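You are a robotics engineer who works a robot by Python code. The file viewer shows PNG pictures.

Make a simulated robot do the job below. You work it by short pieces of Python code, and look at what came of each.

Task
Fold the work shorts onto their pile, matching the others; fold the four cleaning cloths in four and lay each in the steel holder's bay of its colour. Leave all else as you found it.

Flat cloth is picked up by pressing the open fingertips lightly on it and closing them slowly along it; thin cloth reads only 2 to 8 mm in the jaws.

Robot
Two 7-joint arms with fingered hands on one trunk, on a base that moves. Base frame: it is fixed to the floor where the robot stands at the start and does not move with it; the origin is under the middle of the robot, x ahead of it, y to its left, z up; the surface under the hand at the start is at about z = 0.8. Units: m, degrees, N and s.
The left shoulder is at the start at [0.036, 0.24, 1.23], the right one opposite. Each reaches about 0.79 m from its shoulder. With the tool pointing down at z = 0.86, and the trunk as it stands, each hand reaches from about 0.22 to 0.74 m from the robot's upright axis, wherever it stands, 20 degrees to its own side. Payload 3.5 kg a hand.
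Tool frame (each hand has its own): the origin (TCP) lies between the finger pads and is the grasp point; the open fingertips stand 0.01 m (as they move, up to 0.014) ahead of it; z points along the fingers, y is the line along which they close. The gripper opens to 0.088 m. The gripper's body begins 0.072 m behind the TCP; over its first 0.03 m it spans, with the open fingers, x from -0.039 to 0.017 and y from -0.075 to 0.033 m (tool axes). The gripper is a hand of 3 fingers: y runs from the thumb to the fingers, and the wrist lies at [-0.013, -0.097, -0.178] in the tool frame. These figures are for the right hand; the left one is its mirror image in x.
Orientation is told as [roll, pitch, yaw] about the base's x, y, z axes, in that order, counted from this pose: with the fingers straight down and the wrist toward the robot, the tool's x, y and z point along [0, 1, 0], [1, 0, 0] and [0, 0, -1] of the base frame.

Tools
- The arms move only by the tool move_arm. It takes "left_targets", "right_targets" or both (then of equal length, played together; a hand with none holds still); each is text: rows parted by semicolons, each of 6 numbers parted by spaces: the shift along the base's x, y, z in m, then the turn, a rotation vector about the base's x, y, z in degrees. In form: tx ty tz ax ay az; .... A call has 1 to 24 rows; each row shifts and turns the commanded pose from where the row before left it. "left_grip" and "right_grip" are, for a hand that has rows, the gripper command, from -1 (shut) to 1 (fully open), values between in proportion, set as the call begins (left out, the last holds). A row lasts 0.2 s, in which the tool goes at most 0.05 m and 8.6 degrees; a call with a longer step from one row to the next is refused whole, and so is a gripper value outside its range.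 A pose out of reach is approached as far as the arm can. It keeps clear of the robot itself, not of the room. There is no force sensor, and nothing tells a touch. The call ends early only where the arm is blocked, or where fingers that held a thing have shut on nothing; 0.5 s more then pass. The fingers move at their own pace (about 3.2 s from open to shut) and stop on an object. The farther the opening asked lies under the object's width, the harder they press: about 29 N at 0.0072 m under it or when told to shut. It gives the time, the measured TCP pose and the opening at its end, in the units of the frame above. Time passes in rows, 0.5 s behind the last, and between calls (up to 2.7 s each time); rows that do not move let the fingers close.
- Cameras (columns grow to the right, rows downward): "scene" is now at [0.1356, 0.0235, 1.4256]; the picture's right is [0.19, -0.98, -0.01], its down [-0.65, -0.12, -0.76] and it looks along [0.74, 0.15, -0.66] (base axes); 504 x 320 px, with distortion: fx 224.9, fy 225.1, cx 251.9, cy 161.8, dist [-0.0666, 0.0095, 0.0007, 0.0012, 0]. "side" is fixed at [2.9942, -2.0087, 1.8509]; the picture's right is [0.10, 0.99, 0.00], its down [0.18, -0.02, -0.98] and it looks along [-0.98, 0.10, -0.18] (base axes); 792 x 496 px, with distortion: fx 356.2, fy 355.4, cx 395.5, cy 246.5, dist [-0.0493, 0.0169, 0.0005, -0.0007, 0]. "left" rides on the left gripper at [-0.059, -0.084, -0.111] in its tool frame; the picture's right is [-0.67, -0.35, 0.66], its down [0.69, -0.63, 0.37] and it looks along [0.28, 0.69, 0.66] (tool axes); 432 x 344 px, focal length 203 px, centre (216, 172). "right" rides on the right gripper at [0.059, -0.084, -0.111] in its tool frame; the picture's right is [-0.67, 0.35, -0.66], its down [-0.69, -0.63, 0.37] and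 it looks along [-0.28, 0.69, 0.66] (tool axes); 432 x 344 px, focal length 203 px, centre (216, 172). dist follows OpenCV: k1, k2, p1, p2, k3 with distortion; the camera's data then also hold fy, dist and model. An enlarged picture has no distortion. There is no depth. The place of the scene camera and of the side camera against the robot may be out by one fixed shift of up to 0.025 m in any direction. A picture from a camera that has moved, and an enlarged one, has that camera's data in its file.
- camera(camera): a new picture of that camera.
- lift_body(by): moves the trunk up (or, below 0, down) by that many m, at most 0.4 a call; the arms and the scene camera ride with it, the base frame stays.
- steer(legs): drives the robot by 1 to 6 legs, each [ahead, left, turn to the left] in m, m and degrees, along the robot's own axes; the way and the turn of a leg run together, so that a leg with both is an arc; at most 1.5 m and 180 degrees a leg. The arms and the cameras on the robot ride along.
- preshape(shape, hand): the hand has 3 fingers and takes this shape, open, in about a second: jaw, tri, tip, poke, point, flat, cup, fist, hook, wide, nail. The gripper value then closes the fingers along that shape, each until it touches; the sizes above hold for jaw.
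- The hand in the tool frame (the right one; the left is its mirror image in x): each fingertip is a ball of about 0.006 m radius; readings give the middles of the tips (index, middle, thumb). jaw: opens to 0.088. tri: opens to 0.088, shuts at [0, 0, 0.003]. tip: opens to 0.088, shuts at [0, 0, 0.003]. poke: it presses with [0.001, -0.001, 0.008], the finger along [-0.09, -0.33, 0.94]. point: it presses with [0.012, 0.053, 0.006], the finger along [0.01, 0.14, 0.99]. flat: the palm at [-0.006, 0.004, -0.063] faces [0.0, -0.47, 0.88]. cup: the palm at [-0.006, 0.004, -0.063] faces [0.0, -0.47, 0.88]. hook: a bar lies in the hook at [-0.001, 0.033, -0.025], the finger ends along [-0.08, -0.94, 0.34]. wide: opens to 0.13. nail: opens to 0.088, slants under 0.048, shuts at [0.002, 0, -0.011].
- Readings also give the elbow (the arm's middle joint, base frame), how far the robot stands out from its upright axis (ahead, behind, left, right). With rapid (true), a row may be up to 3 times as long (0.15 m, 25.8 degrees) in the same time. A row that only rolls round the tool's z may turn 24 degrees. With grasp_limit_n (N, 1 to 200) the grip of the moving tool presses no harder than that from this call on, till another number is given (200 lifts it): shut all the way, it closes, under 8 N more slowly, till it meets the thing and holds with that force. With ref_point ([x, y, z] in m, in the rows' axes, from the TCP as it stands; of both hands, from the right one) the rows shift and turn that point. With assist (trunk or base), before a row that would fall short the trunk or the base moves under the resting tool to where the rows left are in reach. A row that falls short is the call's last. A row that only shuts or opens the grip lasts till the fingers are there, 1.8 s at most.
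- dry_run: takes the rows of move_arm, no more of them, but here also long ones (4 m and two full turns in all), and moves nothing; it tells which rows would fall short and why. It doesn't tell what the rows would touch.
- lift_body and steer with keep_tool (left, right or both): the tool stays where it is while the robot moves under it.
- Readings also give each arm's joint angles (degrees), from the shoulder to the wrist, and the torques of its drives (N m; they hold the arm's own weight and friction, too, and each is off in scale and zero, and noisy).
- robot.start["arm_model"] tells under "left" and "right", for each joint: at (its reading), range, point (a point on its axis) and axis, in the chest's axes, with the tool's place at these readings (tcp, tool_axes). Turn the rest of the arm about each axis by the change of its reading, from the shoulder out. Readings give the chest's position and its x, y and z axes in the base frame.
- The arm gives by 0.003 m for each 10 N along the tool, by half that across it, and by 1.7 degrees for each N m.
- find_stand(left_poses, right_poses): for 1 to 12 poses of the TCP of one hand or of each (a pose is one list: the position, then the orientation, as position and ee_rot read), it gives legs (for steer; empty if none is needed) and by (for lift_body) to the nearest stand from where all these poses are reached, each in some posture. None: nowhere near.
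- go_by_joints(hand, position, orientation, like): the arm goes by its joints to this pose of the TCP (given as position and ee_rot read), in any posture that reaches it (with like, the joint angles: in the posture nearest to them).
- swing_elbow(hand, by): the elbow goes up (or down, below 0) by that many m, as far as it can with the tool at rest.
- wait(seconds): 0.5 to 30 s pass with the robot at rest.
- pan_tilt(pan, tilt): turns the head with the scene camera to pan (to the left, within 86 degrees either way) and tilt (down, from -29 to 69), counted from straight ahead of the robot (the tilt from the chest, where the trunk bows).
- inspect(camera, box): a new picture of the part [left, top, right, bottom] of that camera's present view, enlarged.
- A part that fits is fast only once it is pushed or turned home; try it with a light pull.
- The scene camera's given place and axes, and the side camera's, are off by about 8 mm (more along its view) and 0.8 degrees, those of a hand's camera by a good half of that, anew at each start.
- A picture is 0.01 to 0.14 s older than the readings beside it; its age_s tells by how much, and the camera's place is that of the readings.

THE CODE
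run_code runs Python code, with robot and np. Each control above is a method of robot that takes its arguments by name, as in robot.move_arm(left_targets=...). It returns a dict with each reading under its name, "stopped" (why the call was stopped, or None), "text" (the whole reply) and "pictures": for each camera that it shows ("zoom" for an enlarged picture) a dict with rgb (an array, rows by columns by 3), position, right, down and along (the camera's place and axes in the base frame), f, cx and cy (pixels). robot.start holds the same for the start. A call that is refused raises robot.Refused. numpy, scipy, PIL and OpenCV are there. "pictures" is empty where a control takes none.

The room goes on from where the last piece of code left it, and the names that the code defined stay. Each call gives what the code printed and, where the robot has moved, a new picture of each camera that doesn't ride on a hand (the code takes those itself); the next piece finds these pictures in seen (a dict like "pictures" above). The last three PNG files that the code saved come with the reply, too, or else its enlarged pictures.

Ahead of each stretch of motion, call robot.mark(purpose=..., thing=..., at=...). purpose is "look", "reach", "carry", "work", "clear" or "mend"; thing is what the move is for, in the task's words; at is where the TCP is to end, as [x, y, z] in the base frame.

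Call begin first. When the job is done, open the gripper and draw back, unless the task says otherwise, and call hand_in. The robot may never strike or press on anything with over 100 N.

Request:
begin()

```text
The code runs in /workdir/runs/start0.
t: 0.0
left_position: [0.4632, 0.3165, 1.016]
left_ee_rot: [0.0, 0.0, 0.0]
left_grip_width: 0.0878
left_shape: jaw
left_fingertips: [[-0.005, 0.0495, 0.0019], [0.0088, 0.05, 0.0028], [0.001, -0.0505, 0.0006]]
left_joint angles: [22.4, 41.0, 1.5, 120.5, 76.4, -119.1, 64.3]
left_joint torques: [7.96, 7.41, 4.0, 3.24, -0.02, 0.12, -0.04]
left_elbow: [0.155, 0.429, 1.026]
right_position: [0.4498, -0.1247, 0.9484]
right_ee_rot: [-0.1, 0.1, 0.0]
right_grip_width: 0.0876
right_shape: jaw
right_fingertips: [[0.0052, 0.0487, 0.0026], [-0.0089, 0.0507, 0.0025], [0.0007, -0.0497, 0.0015]]
right_joint angles: [19.3, -5.5, -10.5, 119.1, 30.1, -122.1, 53.1]
right_joint torques: [7.85, -1.72, -0.47, 4.33, 0.0, 0.22, 0.01]
right_elbow: [0.136, -0.199, 0.948]
trunk travel left (down, up): [-0.306, 0.149]
robot x, y, heading: [-0.0038, -0.0016, 0.4]
stands out: [0.53, 0.23, 0.5, 0.3]
chest position: [-0.0095, 0.0012, 1.2304]
chest axes: [[0.9981, -0.0001, -0.0621], [0.0, 1.0, -0.001], [0.0621, 0.001, 0.9981]]
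head pan, tilt: [11.1, 37.5]
at 0 s; pictures: scene, side
```

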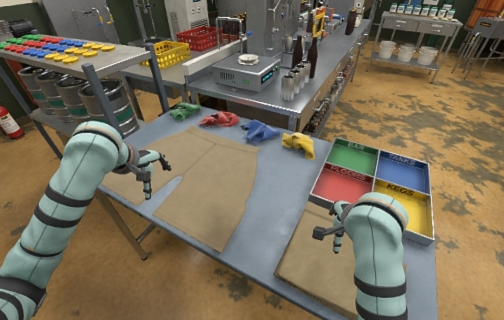

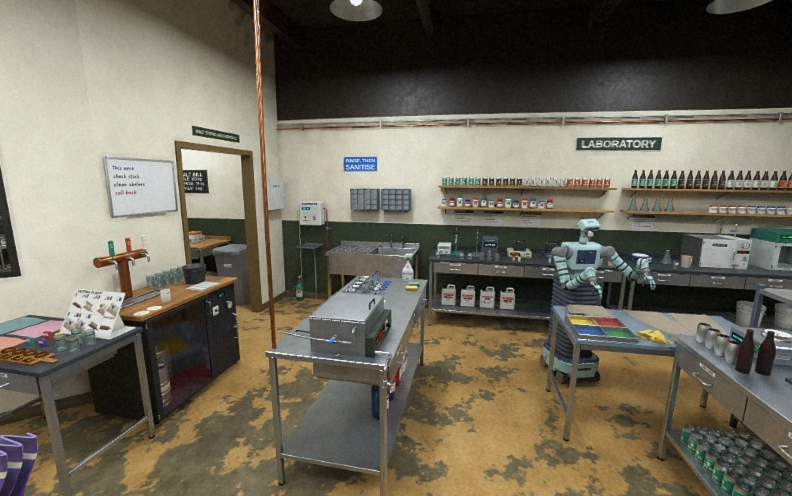

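```python
from PIL import Image
import cv2, json
print(robot.start.keys())
print({k:v for k,v in robot.start['pictures']['scene'].items() if k!='rgb'})
print(robot.start['arm_model'])
r=robot.inspect(camera='scene',box=[90,90,290,270])
r=robot.inspect(camera='scene',box=[260,120,460,320])
r=robot.inspect(camera='side',box=[530,270,730,390])
print(r['text'])
```

```text
dict_keys(['stopped', 'text', 't', 'left_position', 'left_ee_rot', 'left_grip_width', 'left_shape', 'left_fingertips', 'left_joint angles', 'left_joint torques', 'left_elbow', 'right_position', 'right_ee_rot', 'right_grip_width', 'right_shape', 'right_fingertips', 'right_joint angles', 'right_joint torques', 'right_elbow', 'trunk travel left (down, up)', 'robot x, y, heading', 'stands out', 'chest position', 'chest axes', 'head pan, tilt', 'pictures', 'arm_model'])
{'position': array([0.1356, 0.0235, 1.4256]), 'right': array([ 0.1919, -0.9814, -0.011 ]), 'down': array([-0.645 , -0.1177, -0.7551]), 'along': array([ 0.7397,  0.152 , -0.6556]), 'f': 224.9, 'cx': 251.9, 'cy': 161.8, 'fy': 225.1, 'dist': array([-0.0666,  0.0095,  0.0007,  0.0012,  0.    ]), 'model': 'radial', 'age_s': 0.035}
{'left': {'at': [22.4, 40.95, 1.54, 120.52, 76.41, -119.14, 64.27], 'range': [[-66.0, 170.0], [-23.0, 147.0], [-147.0, 147.0], [2.0, 144.0], [-164.0, 164.0], [-164.0, 164.0], [-172.0, 172.0]], 'point': [[0.0376, 0.1718, 0.0013], [0.0452, 0.2387, 0.0028], [0.0768, 0.2962, -0.0594], [0.1771, 0.4275, -0.1934], [0.2555, 0.4051, -0.1428], [0.3749, 0.3269, -0.0108], [0.4107, 0.327, -0.0525]], 'axis': [[0.0006, -0.955, -0.2965], [0.9239, -0.1129, 0.3657], [-0.35, -0.6357, 0.688], [0.1795, -0.7664, -0.6168], [-0.6142, 0.4025, -0.6788], [-0.9175, -0.3761, -0.1297], [-0.6518, -0.0013, 0.7584]], 'slides': [False, False, False, False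, False, False, False], 'tcp': [0.483, 0.3145, -0.1821], 'tool_axes': [[-0.0004, 1.0, 0.0014], [0.9979, 0.0003, 0.0642], [0.0642, 0.0014, -0.9979]]}, 'right': {'at': [19.27, -5.51, -10.53, 119.09, 30.1, -122.1, 53.06], 'range': [[-66.0, 170.0], [-23.0, 147.0], [-147.0, 147.0], [2.0, 144.0], [-164.0, 164.0], [-164.0, 164.0], [-172.0, 172.0]], 'point': [[0.0376, -0.1742, 0.0009], [0.0442, -0.2413, 0.0019], [0.0718, -0.2312, -0.0835], [0.1625, -0.1995, -0.2733], [0.2416, -0.1757, -0.2245], [0.3662, -0.1394, -0.0799], [0.402, -0.1393, -0.1216]], 'axis': [[-0.0005, -0.9556, 0.2946], [-0.9434, -0.0973, -0.3172], [0.3063, 0.1122, -0.9453], [0.2978, -0.9545, -0.0168], [0.6412, 0.1869, 0.7442], [0.8509, -0.5206, 0.0697], [0.6503, 0.0005, -0.7597]], 'slides': [False, False, False, False, False, False, False], 'tcp': [0.474, -0.1266, -0.2513], 'tool_axes': [[0.0002, 1.0, 0.0008], [0.9981, -0.0002, 0.0621], [0.0621, 0.0008, -0.9981]]}}
3.75 times; it has an f, cx and cy of its own
at 0 s; pictures: 002_zoom.png, 003_zoom.png, 004_zoom.png
```

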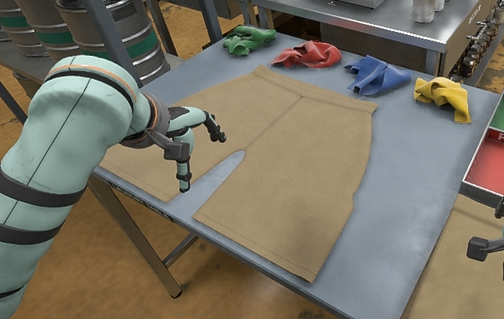

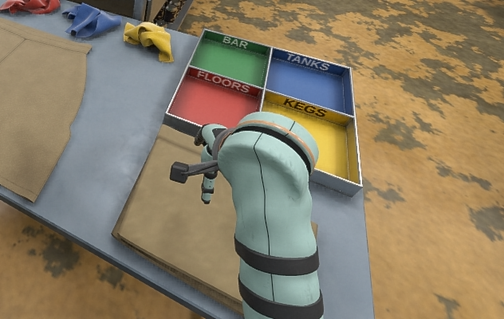

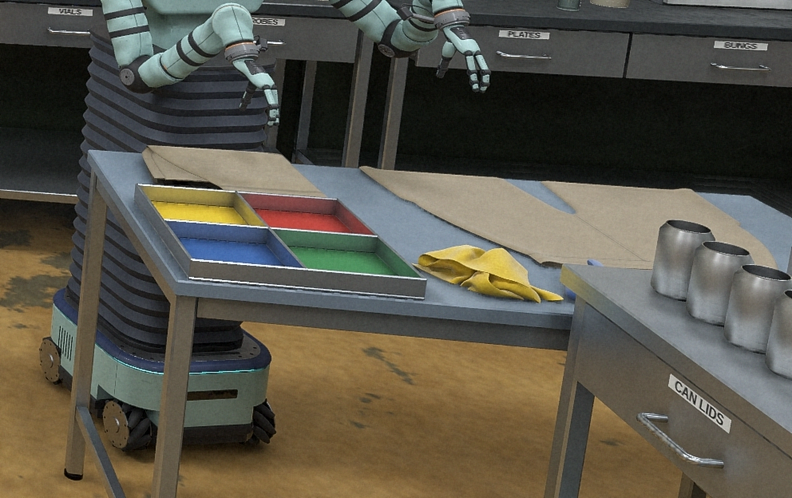

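```python
import numpy as np, cv2
from PIL import Image, ImageDraw
from scipy.spatial.transform import Rotation as Rot
np.set_printoptions(precision=4,suppress=True)
def proj(p,P):
    P=np.asarray(P,float); d=P-p['position']
    x=d@p['right']; y=d@p['down']; z=d@p['along']
    z=np.where(z<1e-3,np.nan,z)
    a=x/z;b=y/z
    if 'dist' in p and p['dist'] is not None:
        k1,k2,p1,p2,k3=p['dist']; r2=a*a+b*b
        f=1+k1*r2+k2*r2*r2+k3*r2**3
        a,b=a*f+2*p1*a*b+p2*(r2+2*a*a), b*f+p1*(r2+2*b*b)+2*p2*a*b
    return np.stack([p['f']*a+p['cx'],p.get('fy',p['f'])*b+p['cy']],-1)
def ray(p,uv):
    u,v=uv
    a=(u-p['cx'])/p['f']; b=(v-p['cy'])/p.get('fy',p['f'])
    if 'dist' in p and p['dist'] is not None:
        k1,k2,p1,p2,k3=p['dist']; a0,b0=a,b
        for _ in range(30):
            r2=a*a+b*b; f=1+k1*r2+k2*r2*r2+k3*r2**3
            a,b=(a0-(2*p1*a*b+p2*(r2+2*a*a)))/f,(b0-(p1*(r2+2*b*b)+2*p2*a*b))/f
    d=a*p['right']+b*p['down']+p['along']
    return d/np.linalg.norm(d)
def bp(p,uv,z=0.8):
    d=ray(p,uv); t=(z-p['position'][2])/d[2]
    return p['position']+t*d
def tri(obs):
    A=np.zeros((3,3));b=np.zeros(3)
    for p,uv in obs:
        d=ray(p,uv); M=np.eye(3)-np.outer(d,d); A+=M; b+=M@p['position']
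    X=np.linalg.solve(A,b)
    return X,[np.round(proj(p,X)-uv,1) for p,uv in obs]
def ortho(p,xr,yr,z=0.8,s=0.001,grid=0.05,name=None):
    # up = +x, right = -y
    xs=np.arange(xr[1],xr[0],-s); ys=np.arange(yr[1],yr[0],-s)
    Y,X=np.meshgrid(ys,xs); P=np.stack([X,Y,np.full_like(X,z)],-1)
    uv=np.nan_to_num(proj(p,P),nan=-10).astype(np.float32)
    im=cv2.remap(np.ascontiguousarray(p['rgb']),uv[...,0],uv[...,1],cv2.INTER_CUBIC)
    I=Image.fromarray(im); D=ImageDraw.Draw(I,'RGBA')
    if grid:
        for x in np.arange(np.ceil(xr[0]/grid)*grid,xr[1],grid):
            v=(xr[1]-x)/s; D.line([(0,v),(im.shape[1],v)],fill=(255,255,255,50)); D.text((2,v-10),'%.2f'%x,fill=(255,255,0,255))
        for y in np.arange(np.ceil(yr[0]/grid)*grid,yr[1],grid):
            u=(yr[1]-y)/s; D.line([(u,0),(u,im.shape[0])],fill=(255,255,255,50)); D.text((u+2,2),'%.2f'%y,fill=(255,255,0,255))
    if name: I.save(name)
    return I
def cam(c):
    r=robot.camera(camera=c); return r['pictures'][c]
def zoom(c,box):
    r=robot.inspect(camera=c,box=[int(b) for b in box]); return r['pictures']['zoom']
def save(p,name,k=1):
    I=Image.fromarray(p['rgb'])
    if k!=1: I=I.resize((int(I.width*k),int(I.height*k)),Image.BICUBIC)
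    I.save(name)
S0=robot.start['pictures']['scene']
ortho(S0,(0.1,1.35),(-0.6,1.1),s=0.0015,grid=0.1,name='o.png')
L0=cam('left');R0=cam('right')
save(L0,'l.png',2);save(R0,'r.png',2)
```

```text
at 0 s; pictures: o.png, l.png, r.png
```

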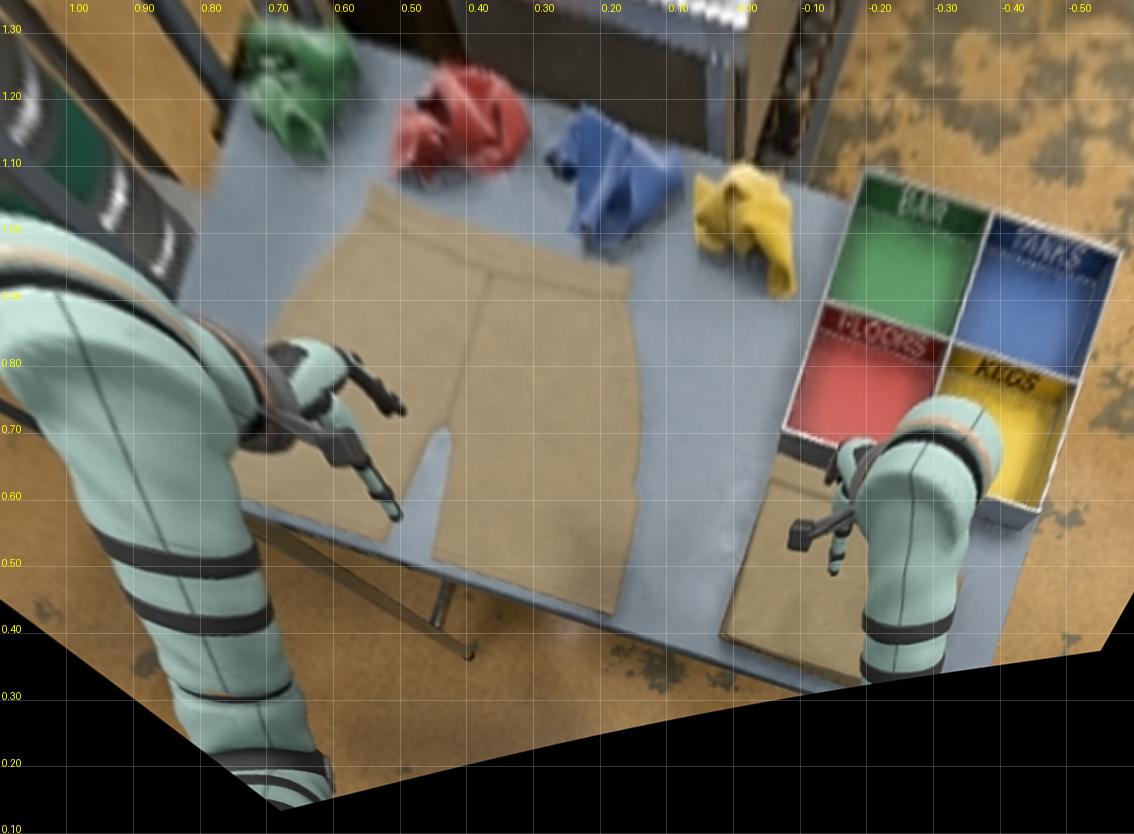

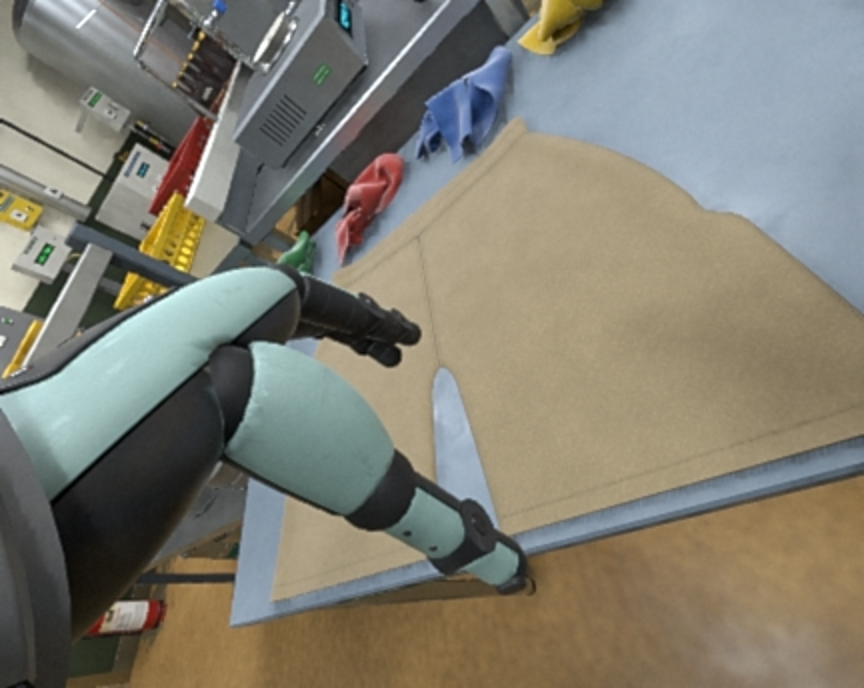

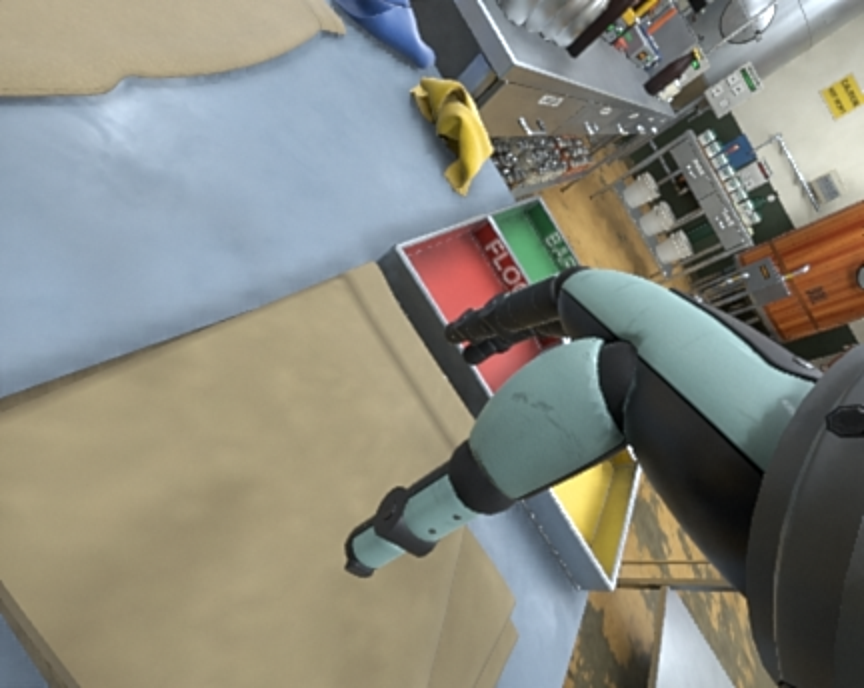

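```python
z1=zoom('side',[555,295,645,350])
z2=zoom('scene',[265,190,405,320])
ortho(R0,(0.2,0.8),(-0.5,0.2),z=0.82,s=0.0007,grid=0.05,name='o.png')
save(z1,'z1.png');save(z2,'z2.png',2)
```

```text
at 0 s; pictures: o.png, z1.png, z2.png
```

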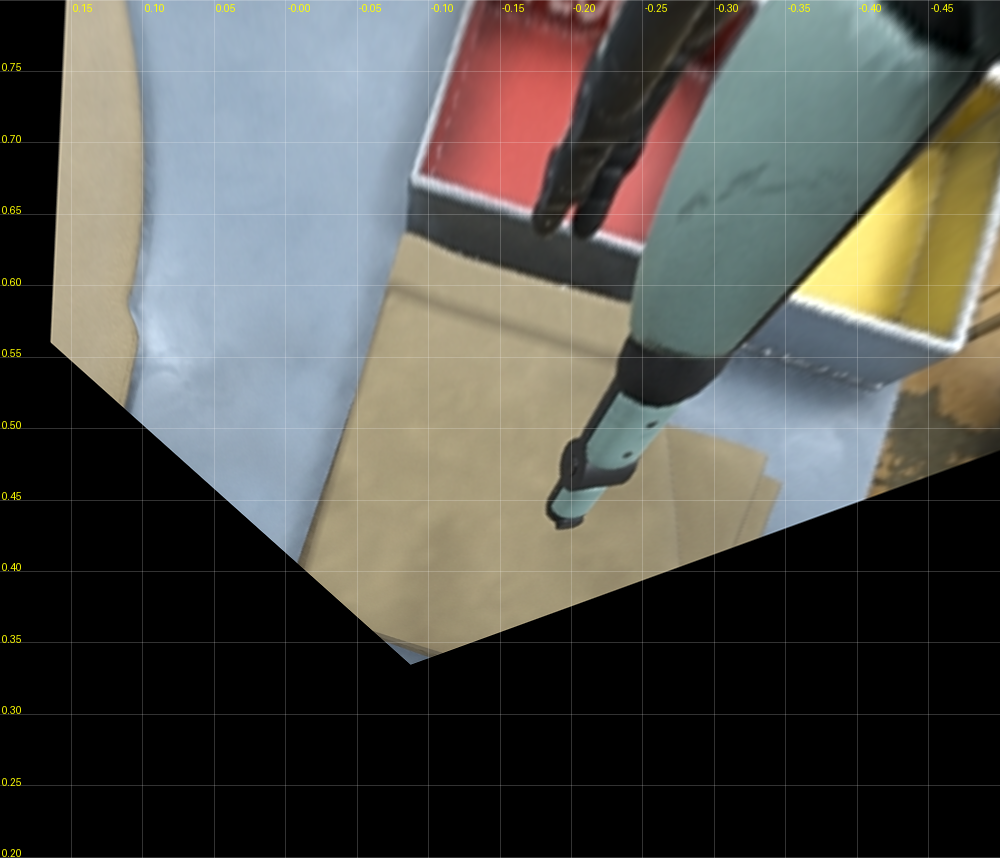

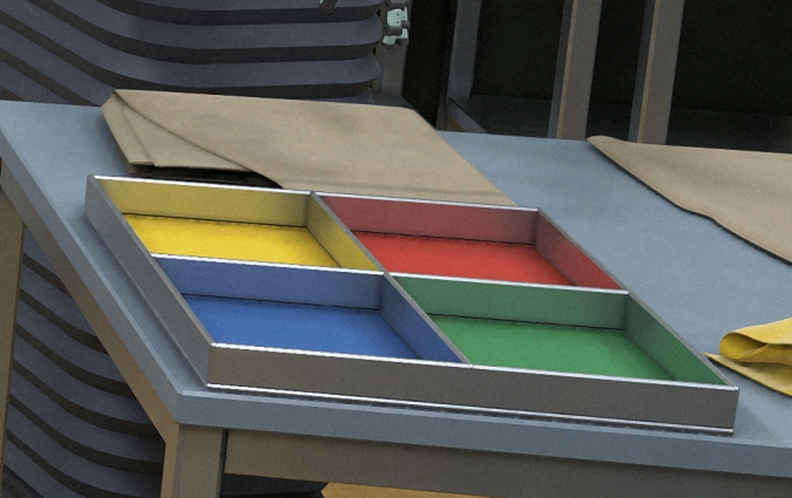

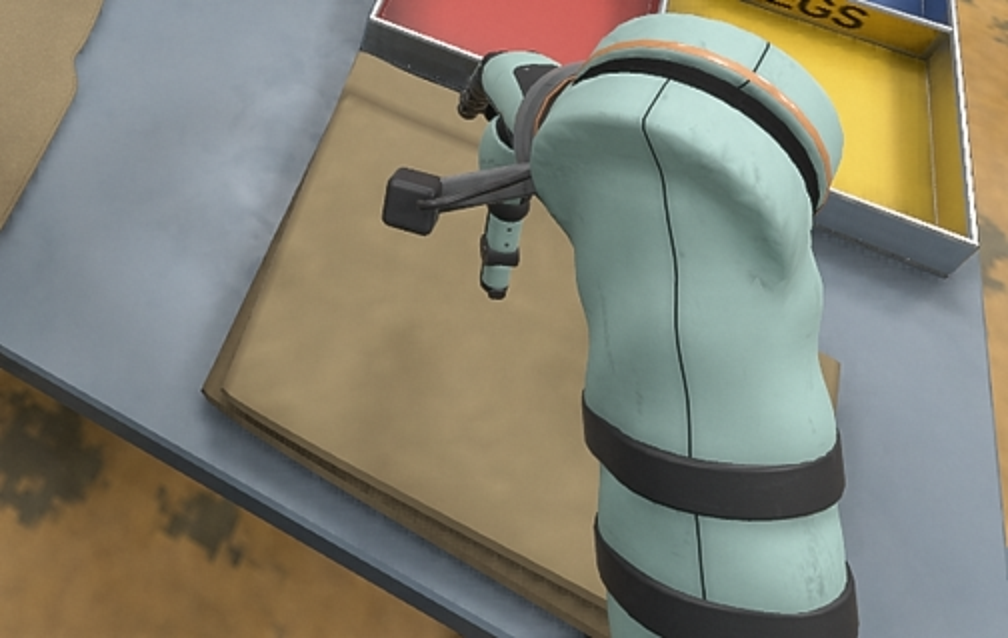

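```python
def gridimg(p,name,k=2,box=None,step=20):
    im=p['rgb']
    if box is None: box=[0,0,im.shape[1],im.shape[0]]
    l,t,r,b=box
    I=Image.fromarray(im[t:b,l:r]).resize(((r-l)*k,(b-t)*k),Image.BICUBIC); D=ImageDraw.Draw(I,'RGBA')
    for u in range((l//step+1)*step,r,step):
        x=(u-l+0.5)*k; D.line([(x,0),(x,I.height)],fill=(255,255,255,40)); D.text((x+1,1),str(u),fill=(255,255,0,255))
    for v in range((t//step+1)*step,b,step):
        y=(v-t+0.5)*k; D.line([(0,y),(I.width,y)],fill=(255,255,255,40)); D.text((1,y+1),str(v),fill=(255,255,0,255))
    I.save(name)
ZS=zoom('scene',[100,100,300,260])
gridimg(ZS,'a.png',2)
gridimg(L0,'b.png',3)
gridimg(R0,'c.png',3)
```

```text
at 0 s; pictures: a.png, b.png, c.png
```

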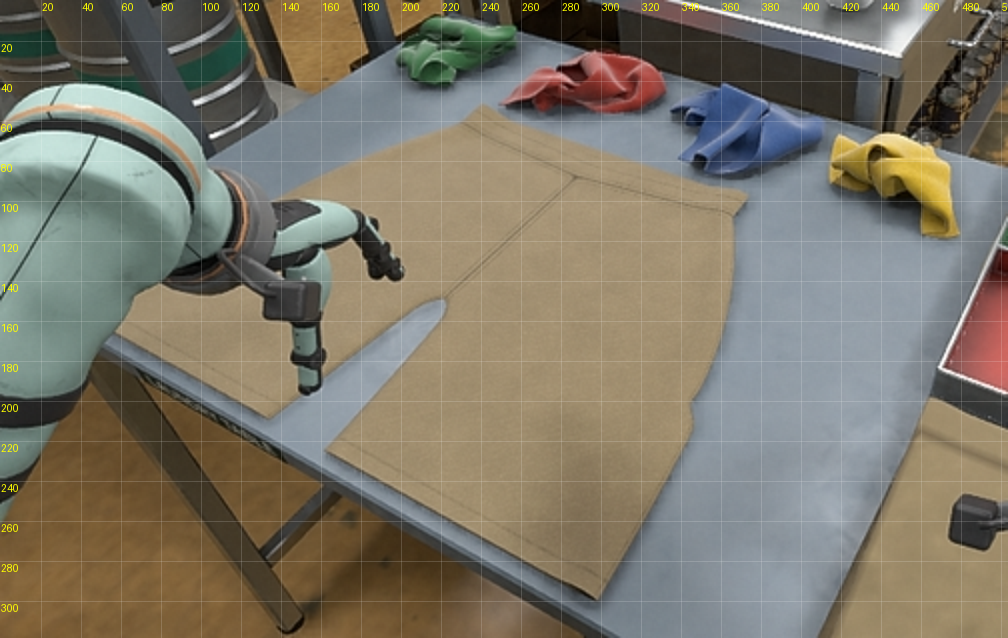

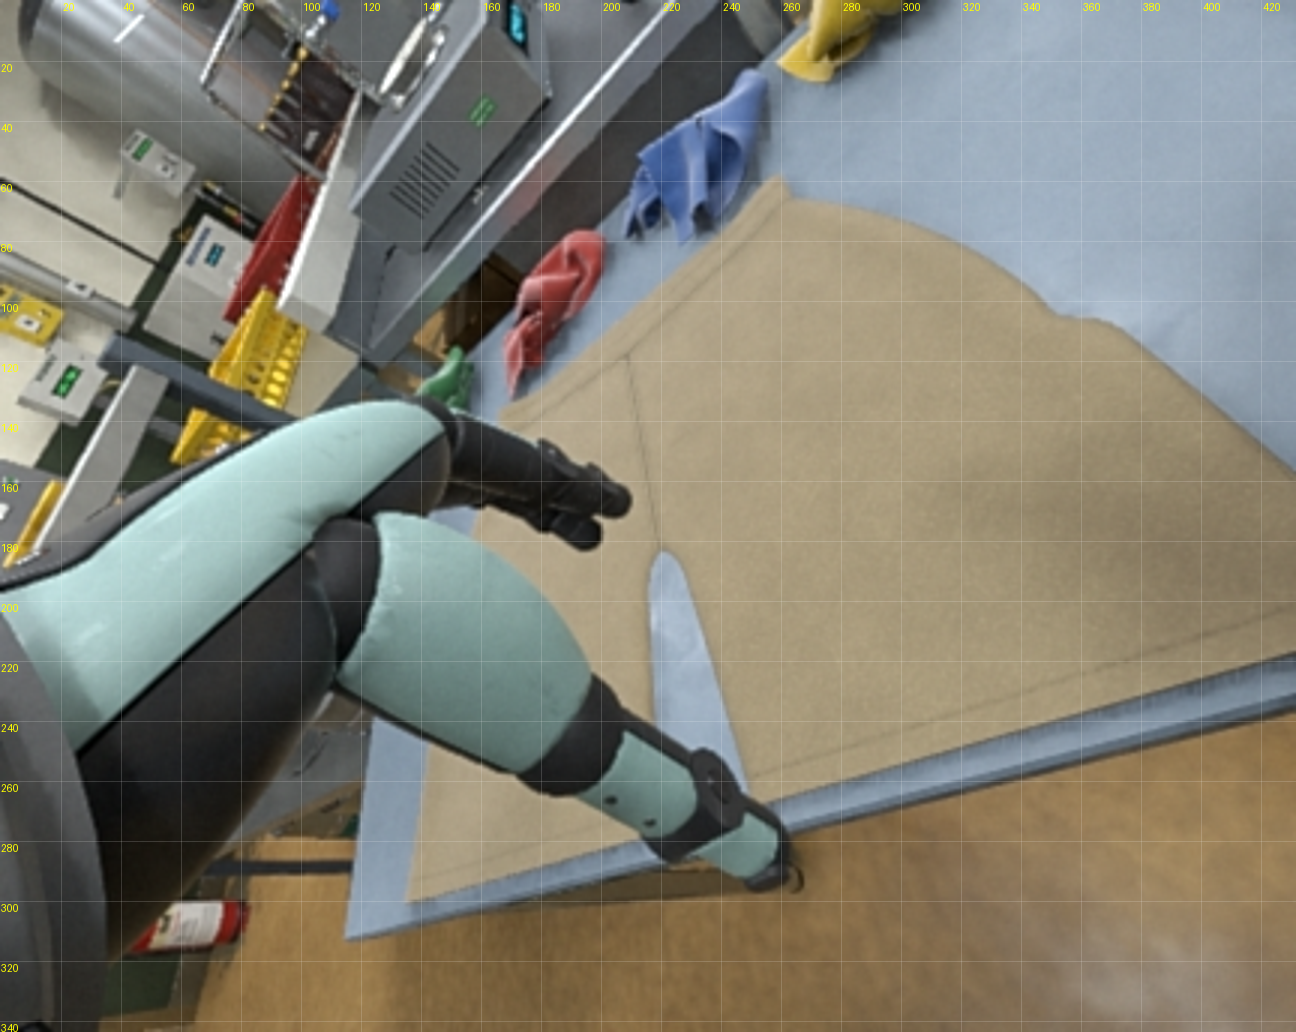

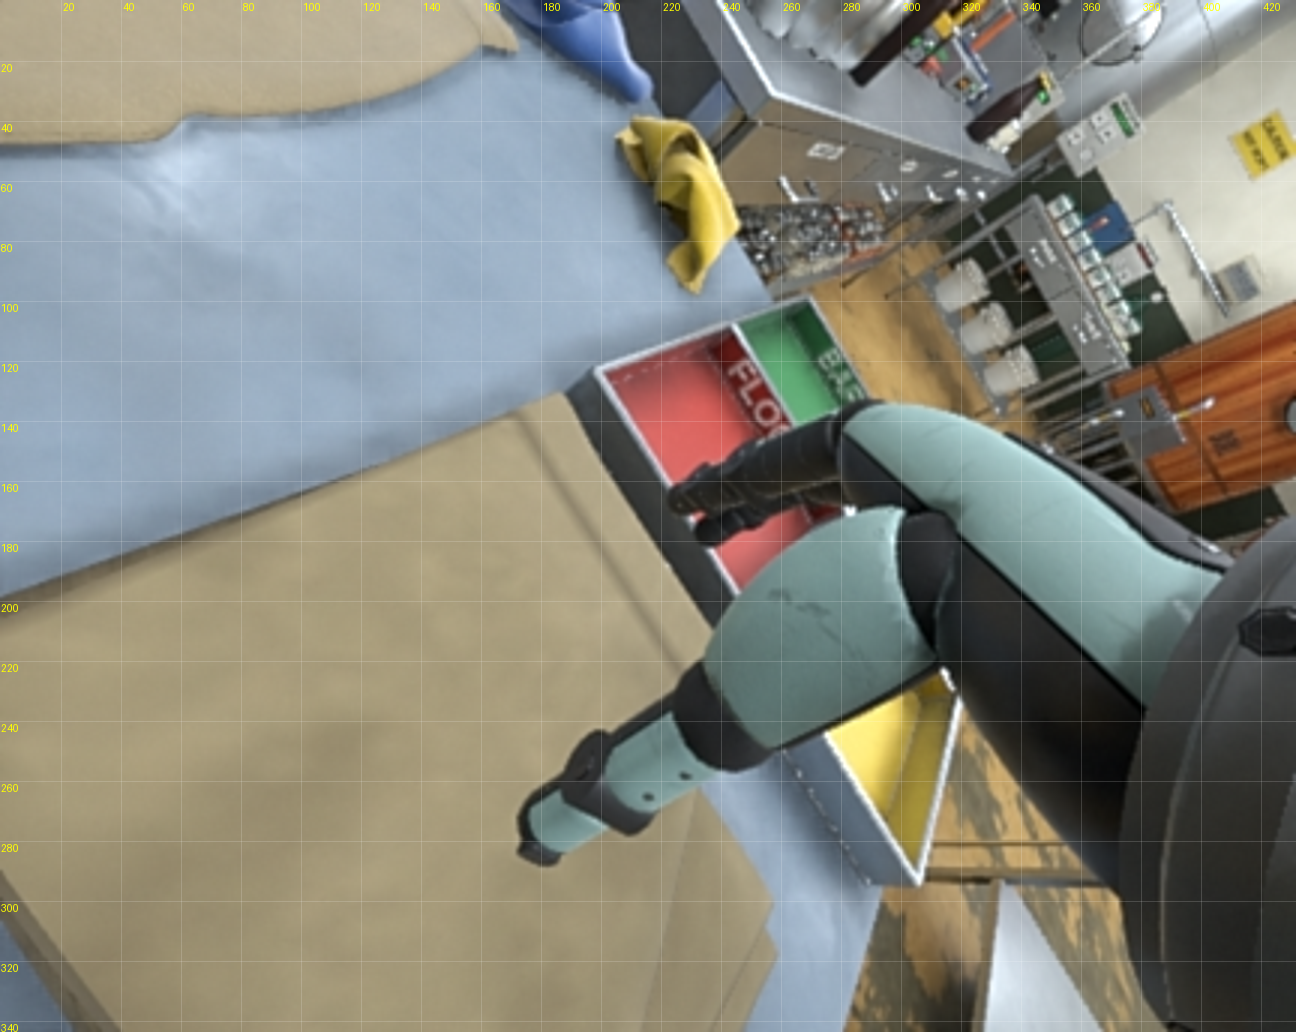

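```python
def g(x,y,k): return np.array([x/k-0.5,y/k-0.5])
F={'waistR':[(ZS,g(748,193,2)),(L0,g(777,176,3)),(R0,g(518,50,3))],
'notch':[(ZS,g(692,402,2)),(L0,g(1056,313,3)),(R0,g(186,117,3))],
'crotch':[(ZS,g(444,298,2)),(L0,g(663,550,3))],
'seamtop':[(ZS,g(577,177,2)),(L0,g(627,355,3))],
'holderNL':[(ZS,g(939,369,2)),(R0,g(597,371,3))],
'pileFL':[(ZS,g(931,398,2)),(R0,g(563,392,3))],
'yellowtip':[(ZS,g(958,236,2)),(R0,g(697,293,3))],
}
for k,o in F.items():
    print(k,tri(o), [bp(p,uv) for p,uv in o])
    if len(o)==3: print('   LR',tri(o[1:]))
R00=np.array([[0,1,0],[1,0,0],[0,0,-1]],float).T
def toolR(rpy): return Rot.from_euler('xyz',rpy,degrees=True).as_matrix()@R00
st=robot.start
for h,pc in (('left',L0),('right',R0)):
    T=np.array(st[h+'_position'])+np.array(st[h+'_fingertips'])@toolR(st[h+'_ee_rot']).T
    print(h,T,(proj(ZS,T)+.5)*2,(proj(pc,T)+.5)*3)
print(bp(L0,g(407,901,3)),bp(L0,g(346,938,3)))
```

```text
waistR (array([0.9214, 0.1332, 0.8027]), [array([5.3, 5.8]), array([-3.9,  1.3]), array([ 0.3, -4.2])]) [array([0.9445, 0.1495, 0.8   ]), array([0.9152, 0.1248, 0.8   ]), array([0.9115, 0.1254, 0.8   ])]
   LR (array([0.9126, 0.1255, 0.8005]), [array([0.2, 0.3]), array([ 0.3, -0.2])])
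notch (array([0.6061, 0.1329, 0.8053]), [array([6.2, 7.2]), array([-5.9,  0.8]), array([-2.6, -8.6])]) [array([0.6241, 0.1483, 0.8   ]), array([0.6031, 0.1257, 0.8   ]), array([0.6028, 0.1248, 0.8   ])]
   LR (array([0.6036, 0.1254, 0.7992]), [array([0., 0.]), array([0.1, 0. ])])
crotch (array([0.6061, 0.3622, 0.8987]), [array([-0.5,  5.9]), array([-4.6, -4. ])]) [array([0.7106, 0.4319, 0.8   ]), array([0.6848, 0.4018, 0.8   ])]
seamtop (array([0.8884, 0.3363, 0.8255]), [array([2.2, 5. ]), array([-4.3, -1.1])]) [array([0.9391, 0.3612, 0.8   ]), array([0.9086, 0.3342, 0.8   ])]
holderNL (array([ 0.7374, -0.0868,  0.7687]), [array([ 4.1, -0.6]), array([-3.1, -1.8])]) [array([ 0.7058, -0.074 ,  0.8   ]), array([ 0.701 , -0.0915,  0.8   ])]
pileFL (array([ 0.7203, -0.0818,  0.7439]), [array([ 3.5, -0.9]), array([-3. , -1.3])]) [array([ 0.6689, -0.0668,  0.8   ]), array([ 0.661 , -0.0844,  0.8   ])]
yellowtip (array([ 0.9571, -0.1104,  0.7621]), [array([ 3.6, -0.1]), array([-2.1, -1.8])]) [array([ 0.9082, -0.0948,  0.8   ]), array([ 0.8849, -0.1121,  0.8   ])]
left [[0.5127 0.3115 1.0141]
 [0.5132 0.3253 1.0132]
 [0.4127 0.3175 1.0154]] [[417.0161 295.5876]
 [399.1368 293.5064]
 [332.8006 406.7543]] [[619.5433 495.0904]
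 [591.813  526.234 ]
 [760.615  833.7041]]
right [[ 0.4985 -0.1195  0.9457]
 [ 0.5005 -0.1336  0.9458]
 [ 0.4001 -0.124   0.947 ]] [[1045.7613  469.2625]
 [1068.0244  469.984 ]
 [1070.5208  614.561 ]] [[675.5802 500.6682]
 [707.8323 528.1405]
 [529.4979 832.4196]]
[0.604 0.768 0.8  ] [0.6189 0.8664 0.8   ]
at 0 s; pictures: none, as the robot has not moved
```

```python
from scipy.optimize import least_squares
TL=np.array(st['left_position'])+np.array(st['left_fingertips'])@toolR(st['left_ee_rot']).T
TR=np.array(st['right_position'])+np.array(st['right_fingertips'])@toolR(st['right_ee_rot']).T
zf=zoom('scene',[125,140,185,210]); 
zg=zoom('scene',[310,195,370,265])
I=Image.new('RGB',(1008,640))
I.paste(Image.fromarray(zf['rgb']).resize((1008,640),Image.BICUBIC)); I.save('a.png')
save(zg,'b.png',2)
print((proj(zf,TL)+.5)*2,(proj(zg,TR)+.5)*2)
```

```text
[[689.2768 313.0068]
 [647.7164 308.1691]
 [493.5179 571.4138]] [[471.6901 217.7575]
 [522.6645 219.4094]
 [528.3804 550.4377]]
at 0 s; pictures: a.png, b.png
```

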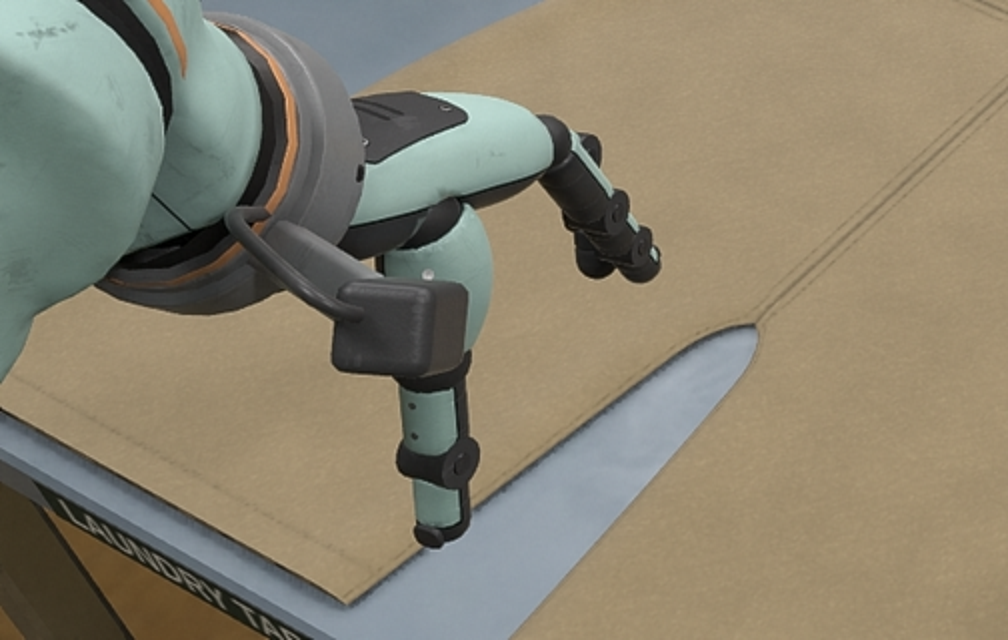

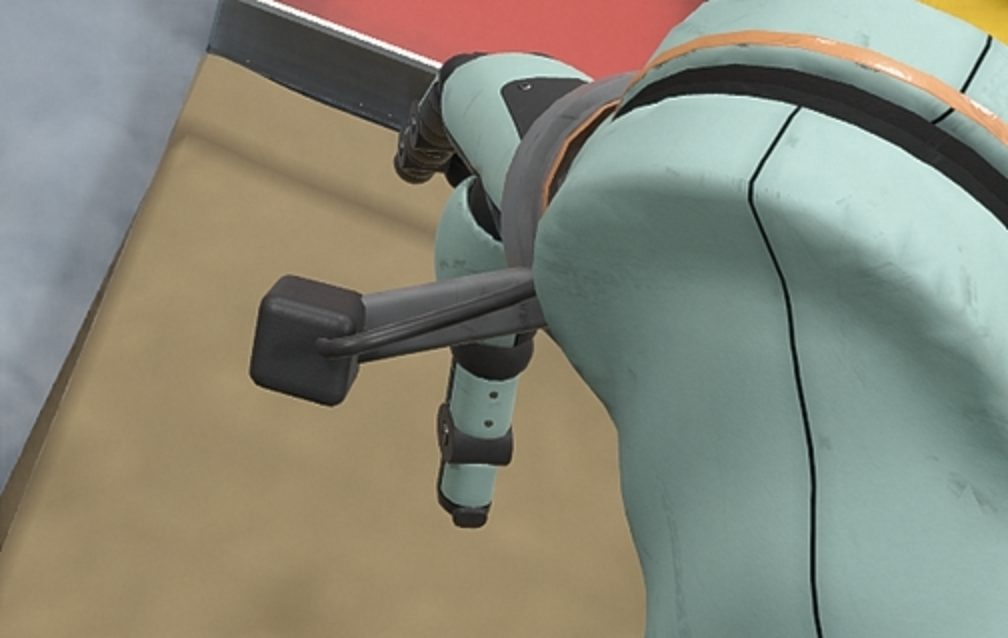

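```python
def corr(p,c,heading=0.0):
    q=dict(p); M=np.stack([p['right'],p['down'],p['along']],1)
    M2=M@Rot.from_rotvec(c[3:6]).as_matrix()
    q['right'],q['down'],q['along']=M2.T
    q['position']=p['position']+Rot.from_euler('z',heading,degrees=True).apply(c[:3])
    return q
pairs=[(zf,g(640,262,2),TL[0],1/3),(zf,g(597,258,2),TL[1],1/3),(zf,g(441,518,2),TL[2],1/3),(zg,g(415,163,2),TR[0],1/3),(zg,g(467,497,2),TR[2],1/3)]
for k in ['waistR','notch','crotch','seamtop']:
    o=F[k]; pairs.append((o[0][0],o[0][1],np.mean([bp(p,uv,0.802) for p,uv in o[1:]],0),1))
def res(c):
    r=[ (proj(corr(p,c),X)-uv)*w for p,uv,X,w in pairs]
    for k in ['holderNL','pileFL']:
        o=F[k]; X,_=tri([(corr(o[0][0],c),o[0][1]),o[1]]); r.append(proj(corr(o[0][0],c),X)-o[0][1])
    return np.concatenate(r+[c[:3]/0.02,c[3:]/0.014])
sol=least_squares(res,np.zeros(6)); CS=sol.x; print(CS,np.degrees(CS[3:]),res(CS))
for k,o in F.items():
    print(k,tri([(corr(o[0][0],CS),o[0][1])]+o[1:]))
ortho(corr(S0,CS),(0.2,1.35),(-0.6,1.0),s=0.0015,grid=0.1,name='o.png')
```

```text
[-0.0015 -0.0098 -0.0029 -0.0172  0.0084 -0.0037] [-0.9865  0.4805 -0.213 ] [-0.0506 -0.1298  0.1822 -0.2807 -0.2227 -0.2351 -0.0719  0.696  -0.8112
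 -0.7782  0.513   0.3116  0.9541  0.9004 -0.2185  0.6374 -1.0367 -0.7232
  0.7729 -0.1131  0.8792 -0.2246 -0.076  -0.49   -0.147  -1.2299  0.5991
 -0.2656]
waistR (array([0.9123, 0.1258, 0.8006]), [array([0.3, 0. ]), array([0.1, 0.4]), array([ 0.2, -0.4])])
notch (array([0.6038, 0.1261, 0.7996]), [array([0.6, 0.6]), array([-0.5,  0.2]), array([-0.2, -0.7])])
crotch (array([0.6857, 0.4022, 0.7999]), [array([0. , 0.3]), array([-0.2, -0.1])])
seamtop (array([0.9098, 0.3337, 0.7979]), [array([-0.3, -0.5]), array([0.4, 0.1])])
holderNL (array([ 0.6534, -0.0865,  0.8364]), [array([ 0.8, -0.1]), array([-0.7, -0.4])])
pileFL (array([ 0.623 , -0.0805,  0.8326]), [array([ 0.9, -0.2]), array([-0.9, -0.4])])
yellowtip (array([ 0.8743, -0.111 ,  0.8053]), [array([0., 0.]), array([-0., -0.])])
at 0 s; pictures: o.png
```

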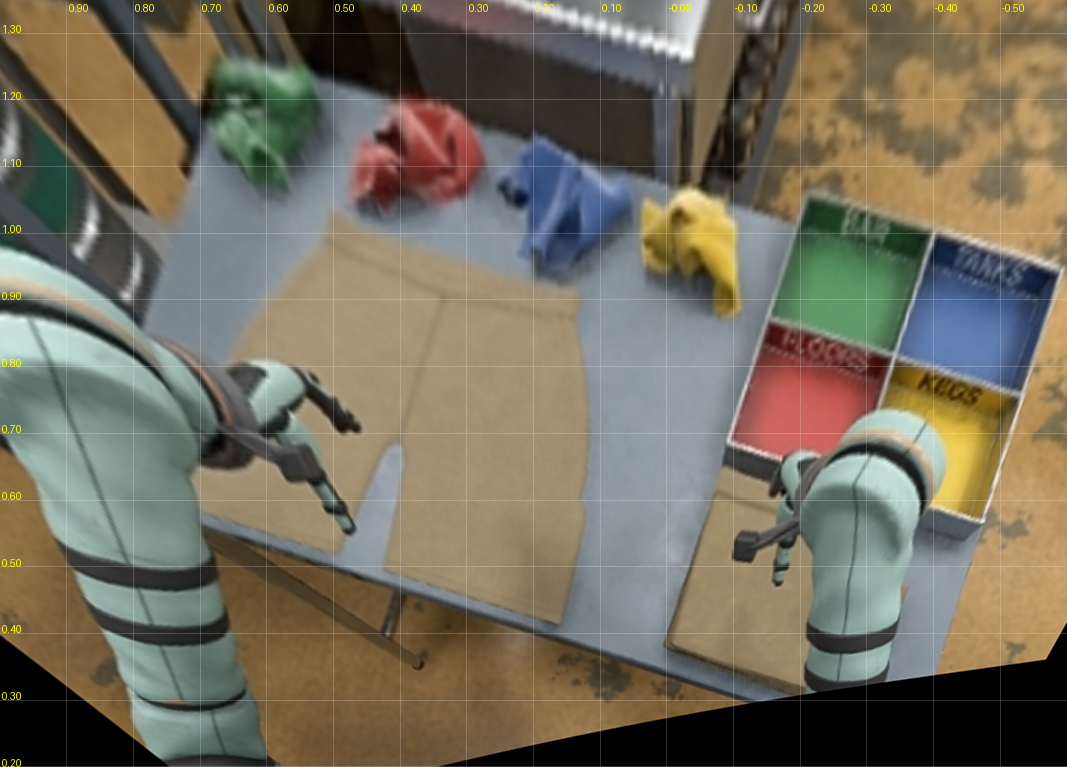

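```python
TH=-17.5
RT=Rot.from_euler('z',TH,degrees=True).as_matrix()
def W(p): return np.asarray(p,float)@RT.T   # table -> base
def T(p): return np.asarray(p,float)@RT     # base -> table
def tp(p):
    q=dict(p)
    for k in ('position','right','down','along'): q[k]=T(p[k])
    return q
S0t=tp(corr(S0,CS)); L0t=tp(L0); R0t=tp(R0)
ortho(S0t,(0.25,1.15),(-0.35,1.1),s=0.0012,grid=0.1,name='o.png')
ortho(L0t,(0.25,1.15),(0.15,1.1),s=0.001,grid=0.05,name='o2.png')
ortho(R0t,(0.25,0.75),(-0.35,0.2),z=0.83,s=0.0006,grid=0.05,name='o3.png')
for k in ('left_position','right_position'): print(T(st[k]))
```

```text
[0.3466 0.4411 1.016 ]
[0.4665 0.0163 0.9484]
at 0 s; pictures: o.png, o2.png, o3.png
```

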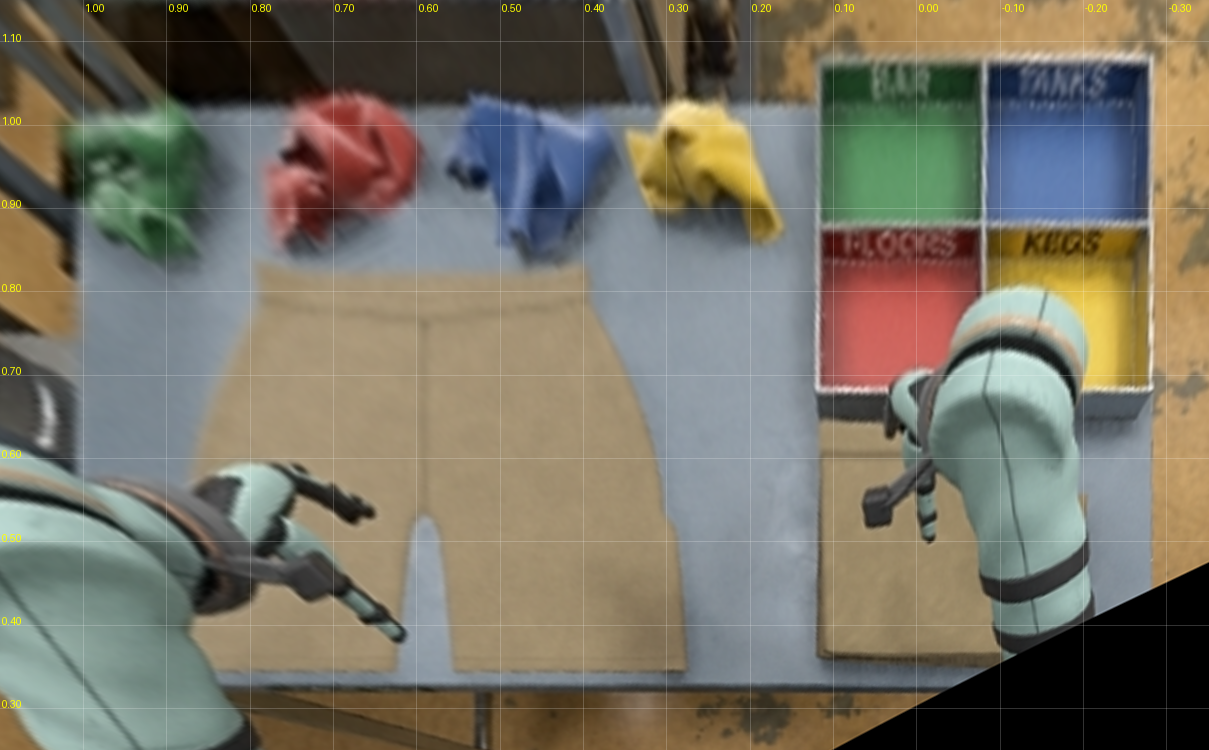

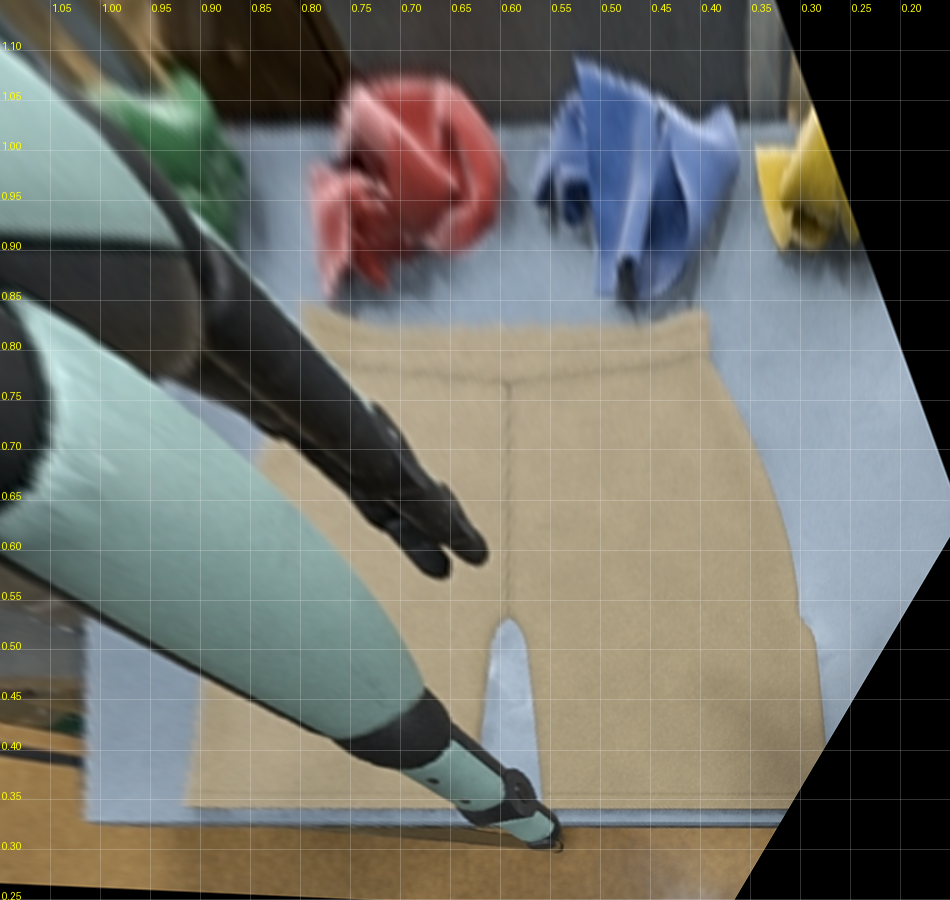

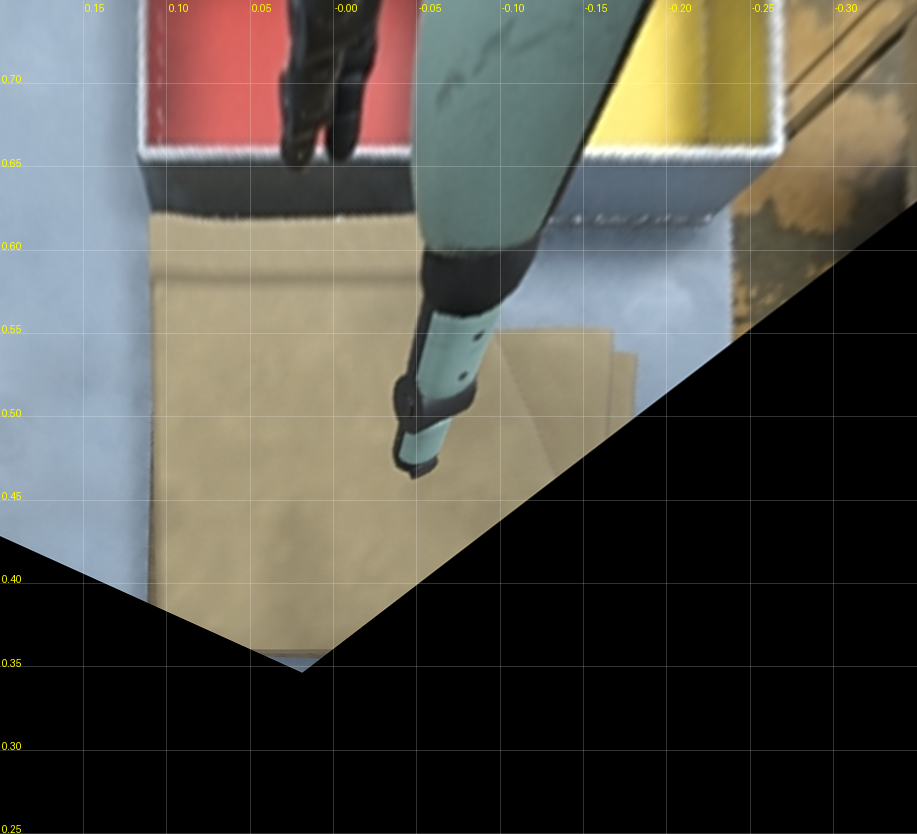

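```python
zs=zoom('side',[510,205,700,400])
I=Image.fromarray(zs['rgb']).resize((1584,992),Image.BICUBIC); D=ImageDraw.Draw(I)
for z in (0.05,0.3,0.8):
    for r_,c in ((0.15,'red'),(0.23,'yellow')):
        P=np.array([[r_,r_,z],[r_,-r_,z],[-r_,-r_,z],[-r_,r_,z],[r_,r_,z]])
        D.line([tuple(x) for x in (proj(zs,P)+.5)*2],fill=c)
I.crop((300,0,1300,992)).save('a.png')
for a in (0.6,0.7,0.8,0.9,0.95,1.0,1.1):
    p=W([a,0.3,0.81]); 
    r=robot.find_stand(left_poses=[list(p)+[0,0,TH]])
    print(a,r['text'])
```

```text
0.6 legs: []
by: -0.2
0.7 legs: [[0.075, 0.0, 0.0]]
by: -0.3
0.8 legs: [[0.15, 0.0, 0.0], [0.0, 0.0, -15.0]]
by: -0.2
0.9 legs: [[0.225, 0.0, 0.0], [0.0, 0.0, -30.0]]
by: -0.2
0.95 legs: [[0.225, 0.0, 0.0], [0.0, 0.0, -30.0]]
by: -0.2
1.0 legs: [[0.225, 0.075, 0.0], [0.0, 0.0, -60.0]]
by: -0.2
1.1 legs: [[1.2, -0.525, 0.0]]
by: 0.0
at 0 s; pictures: scene, side, a.png
```

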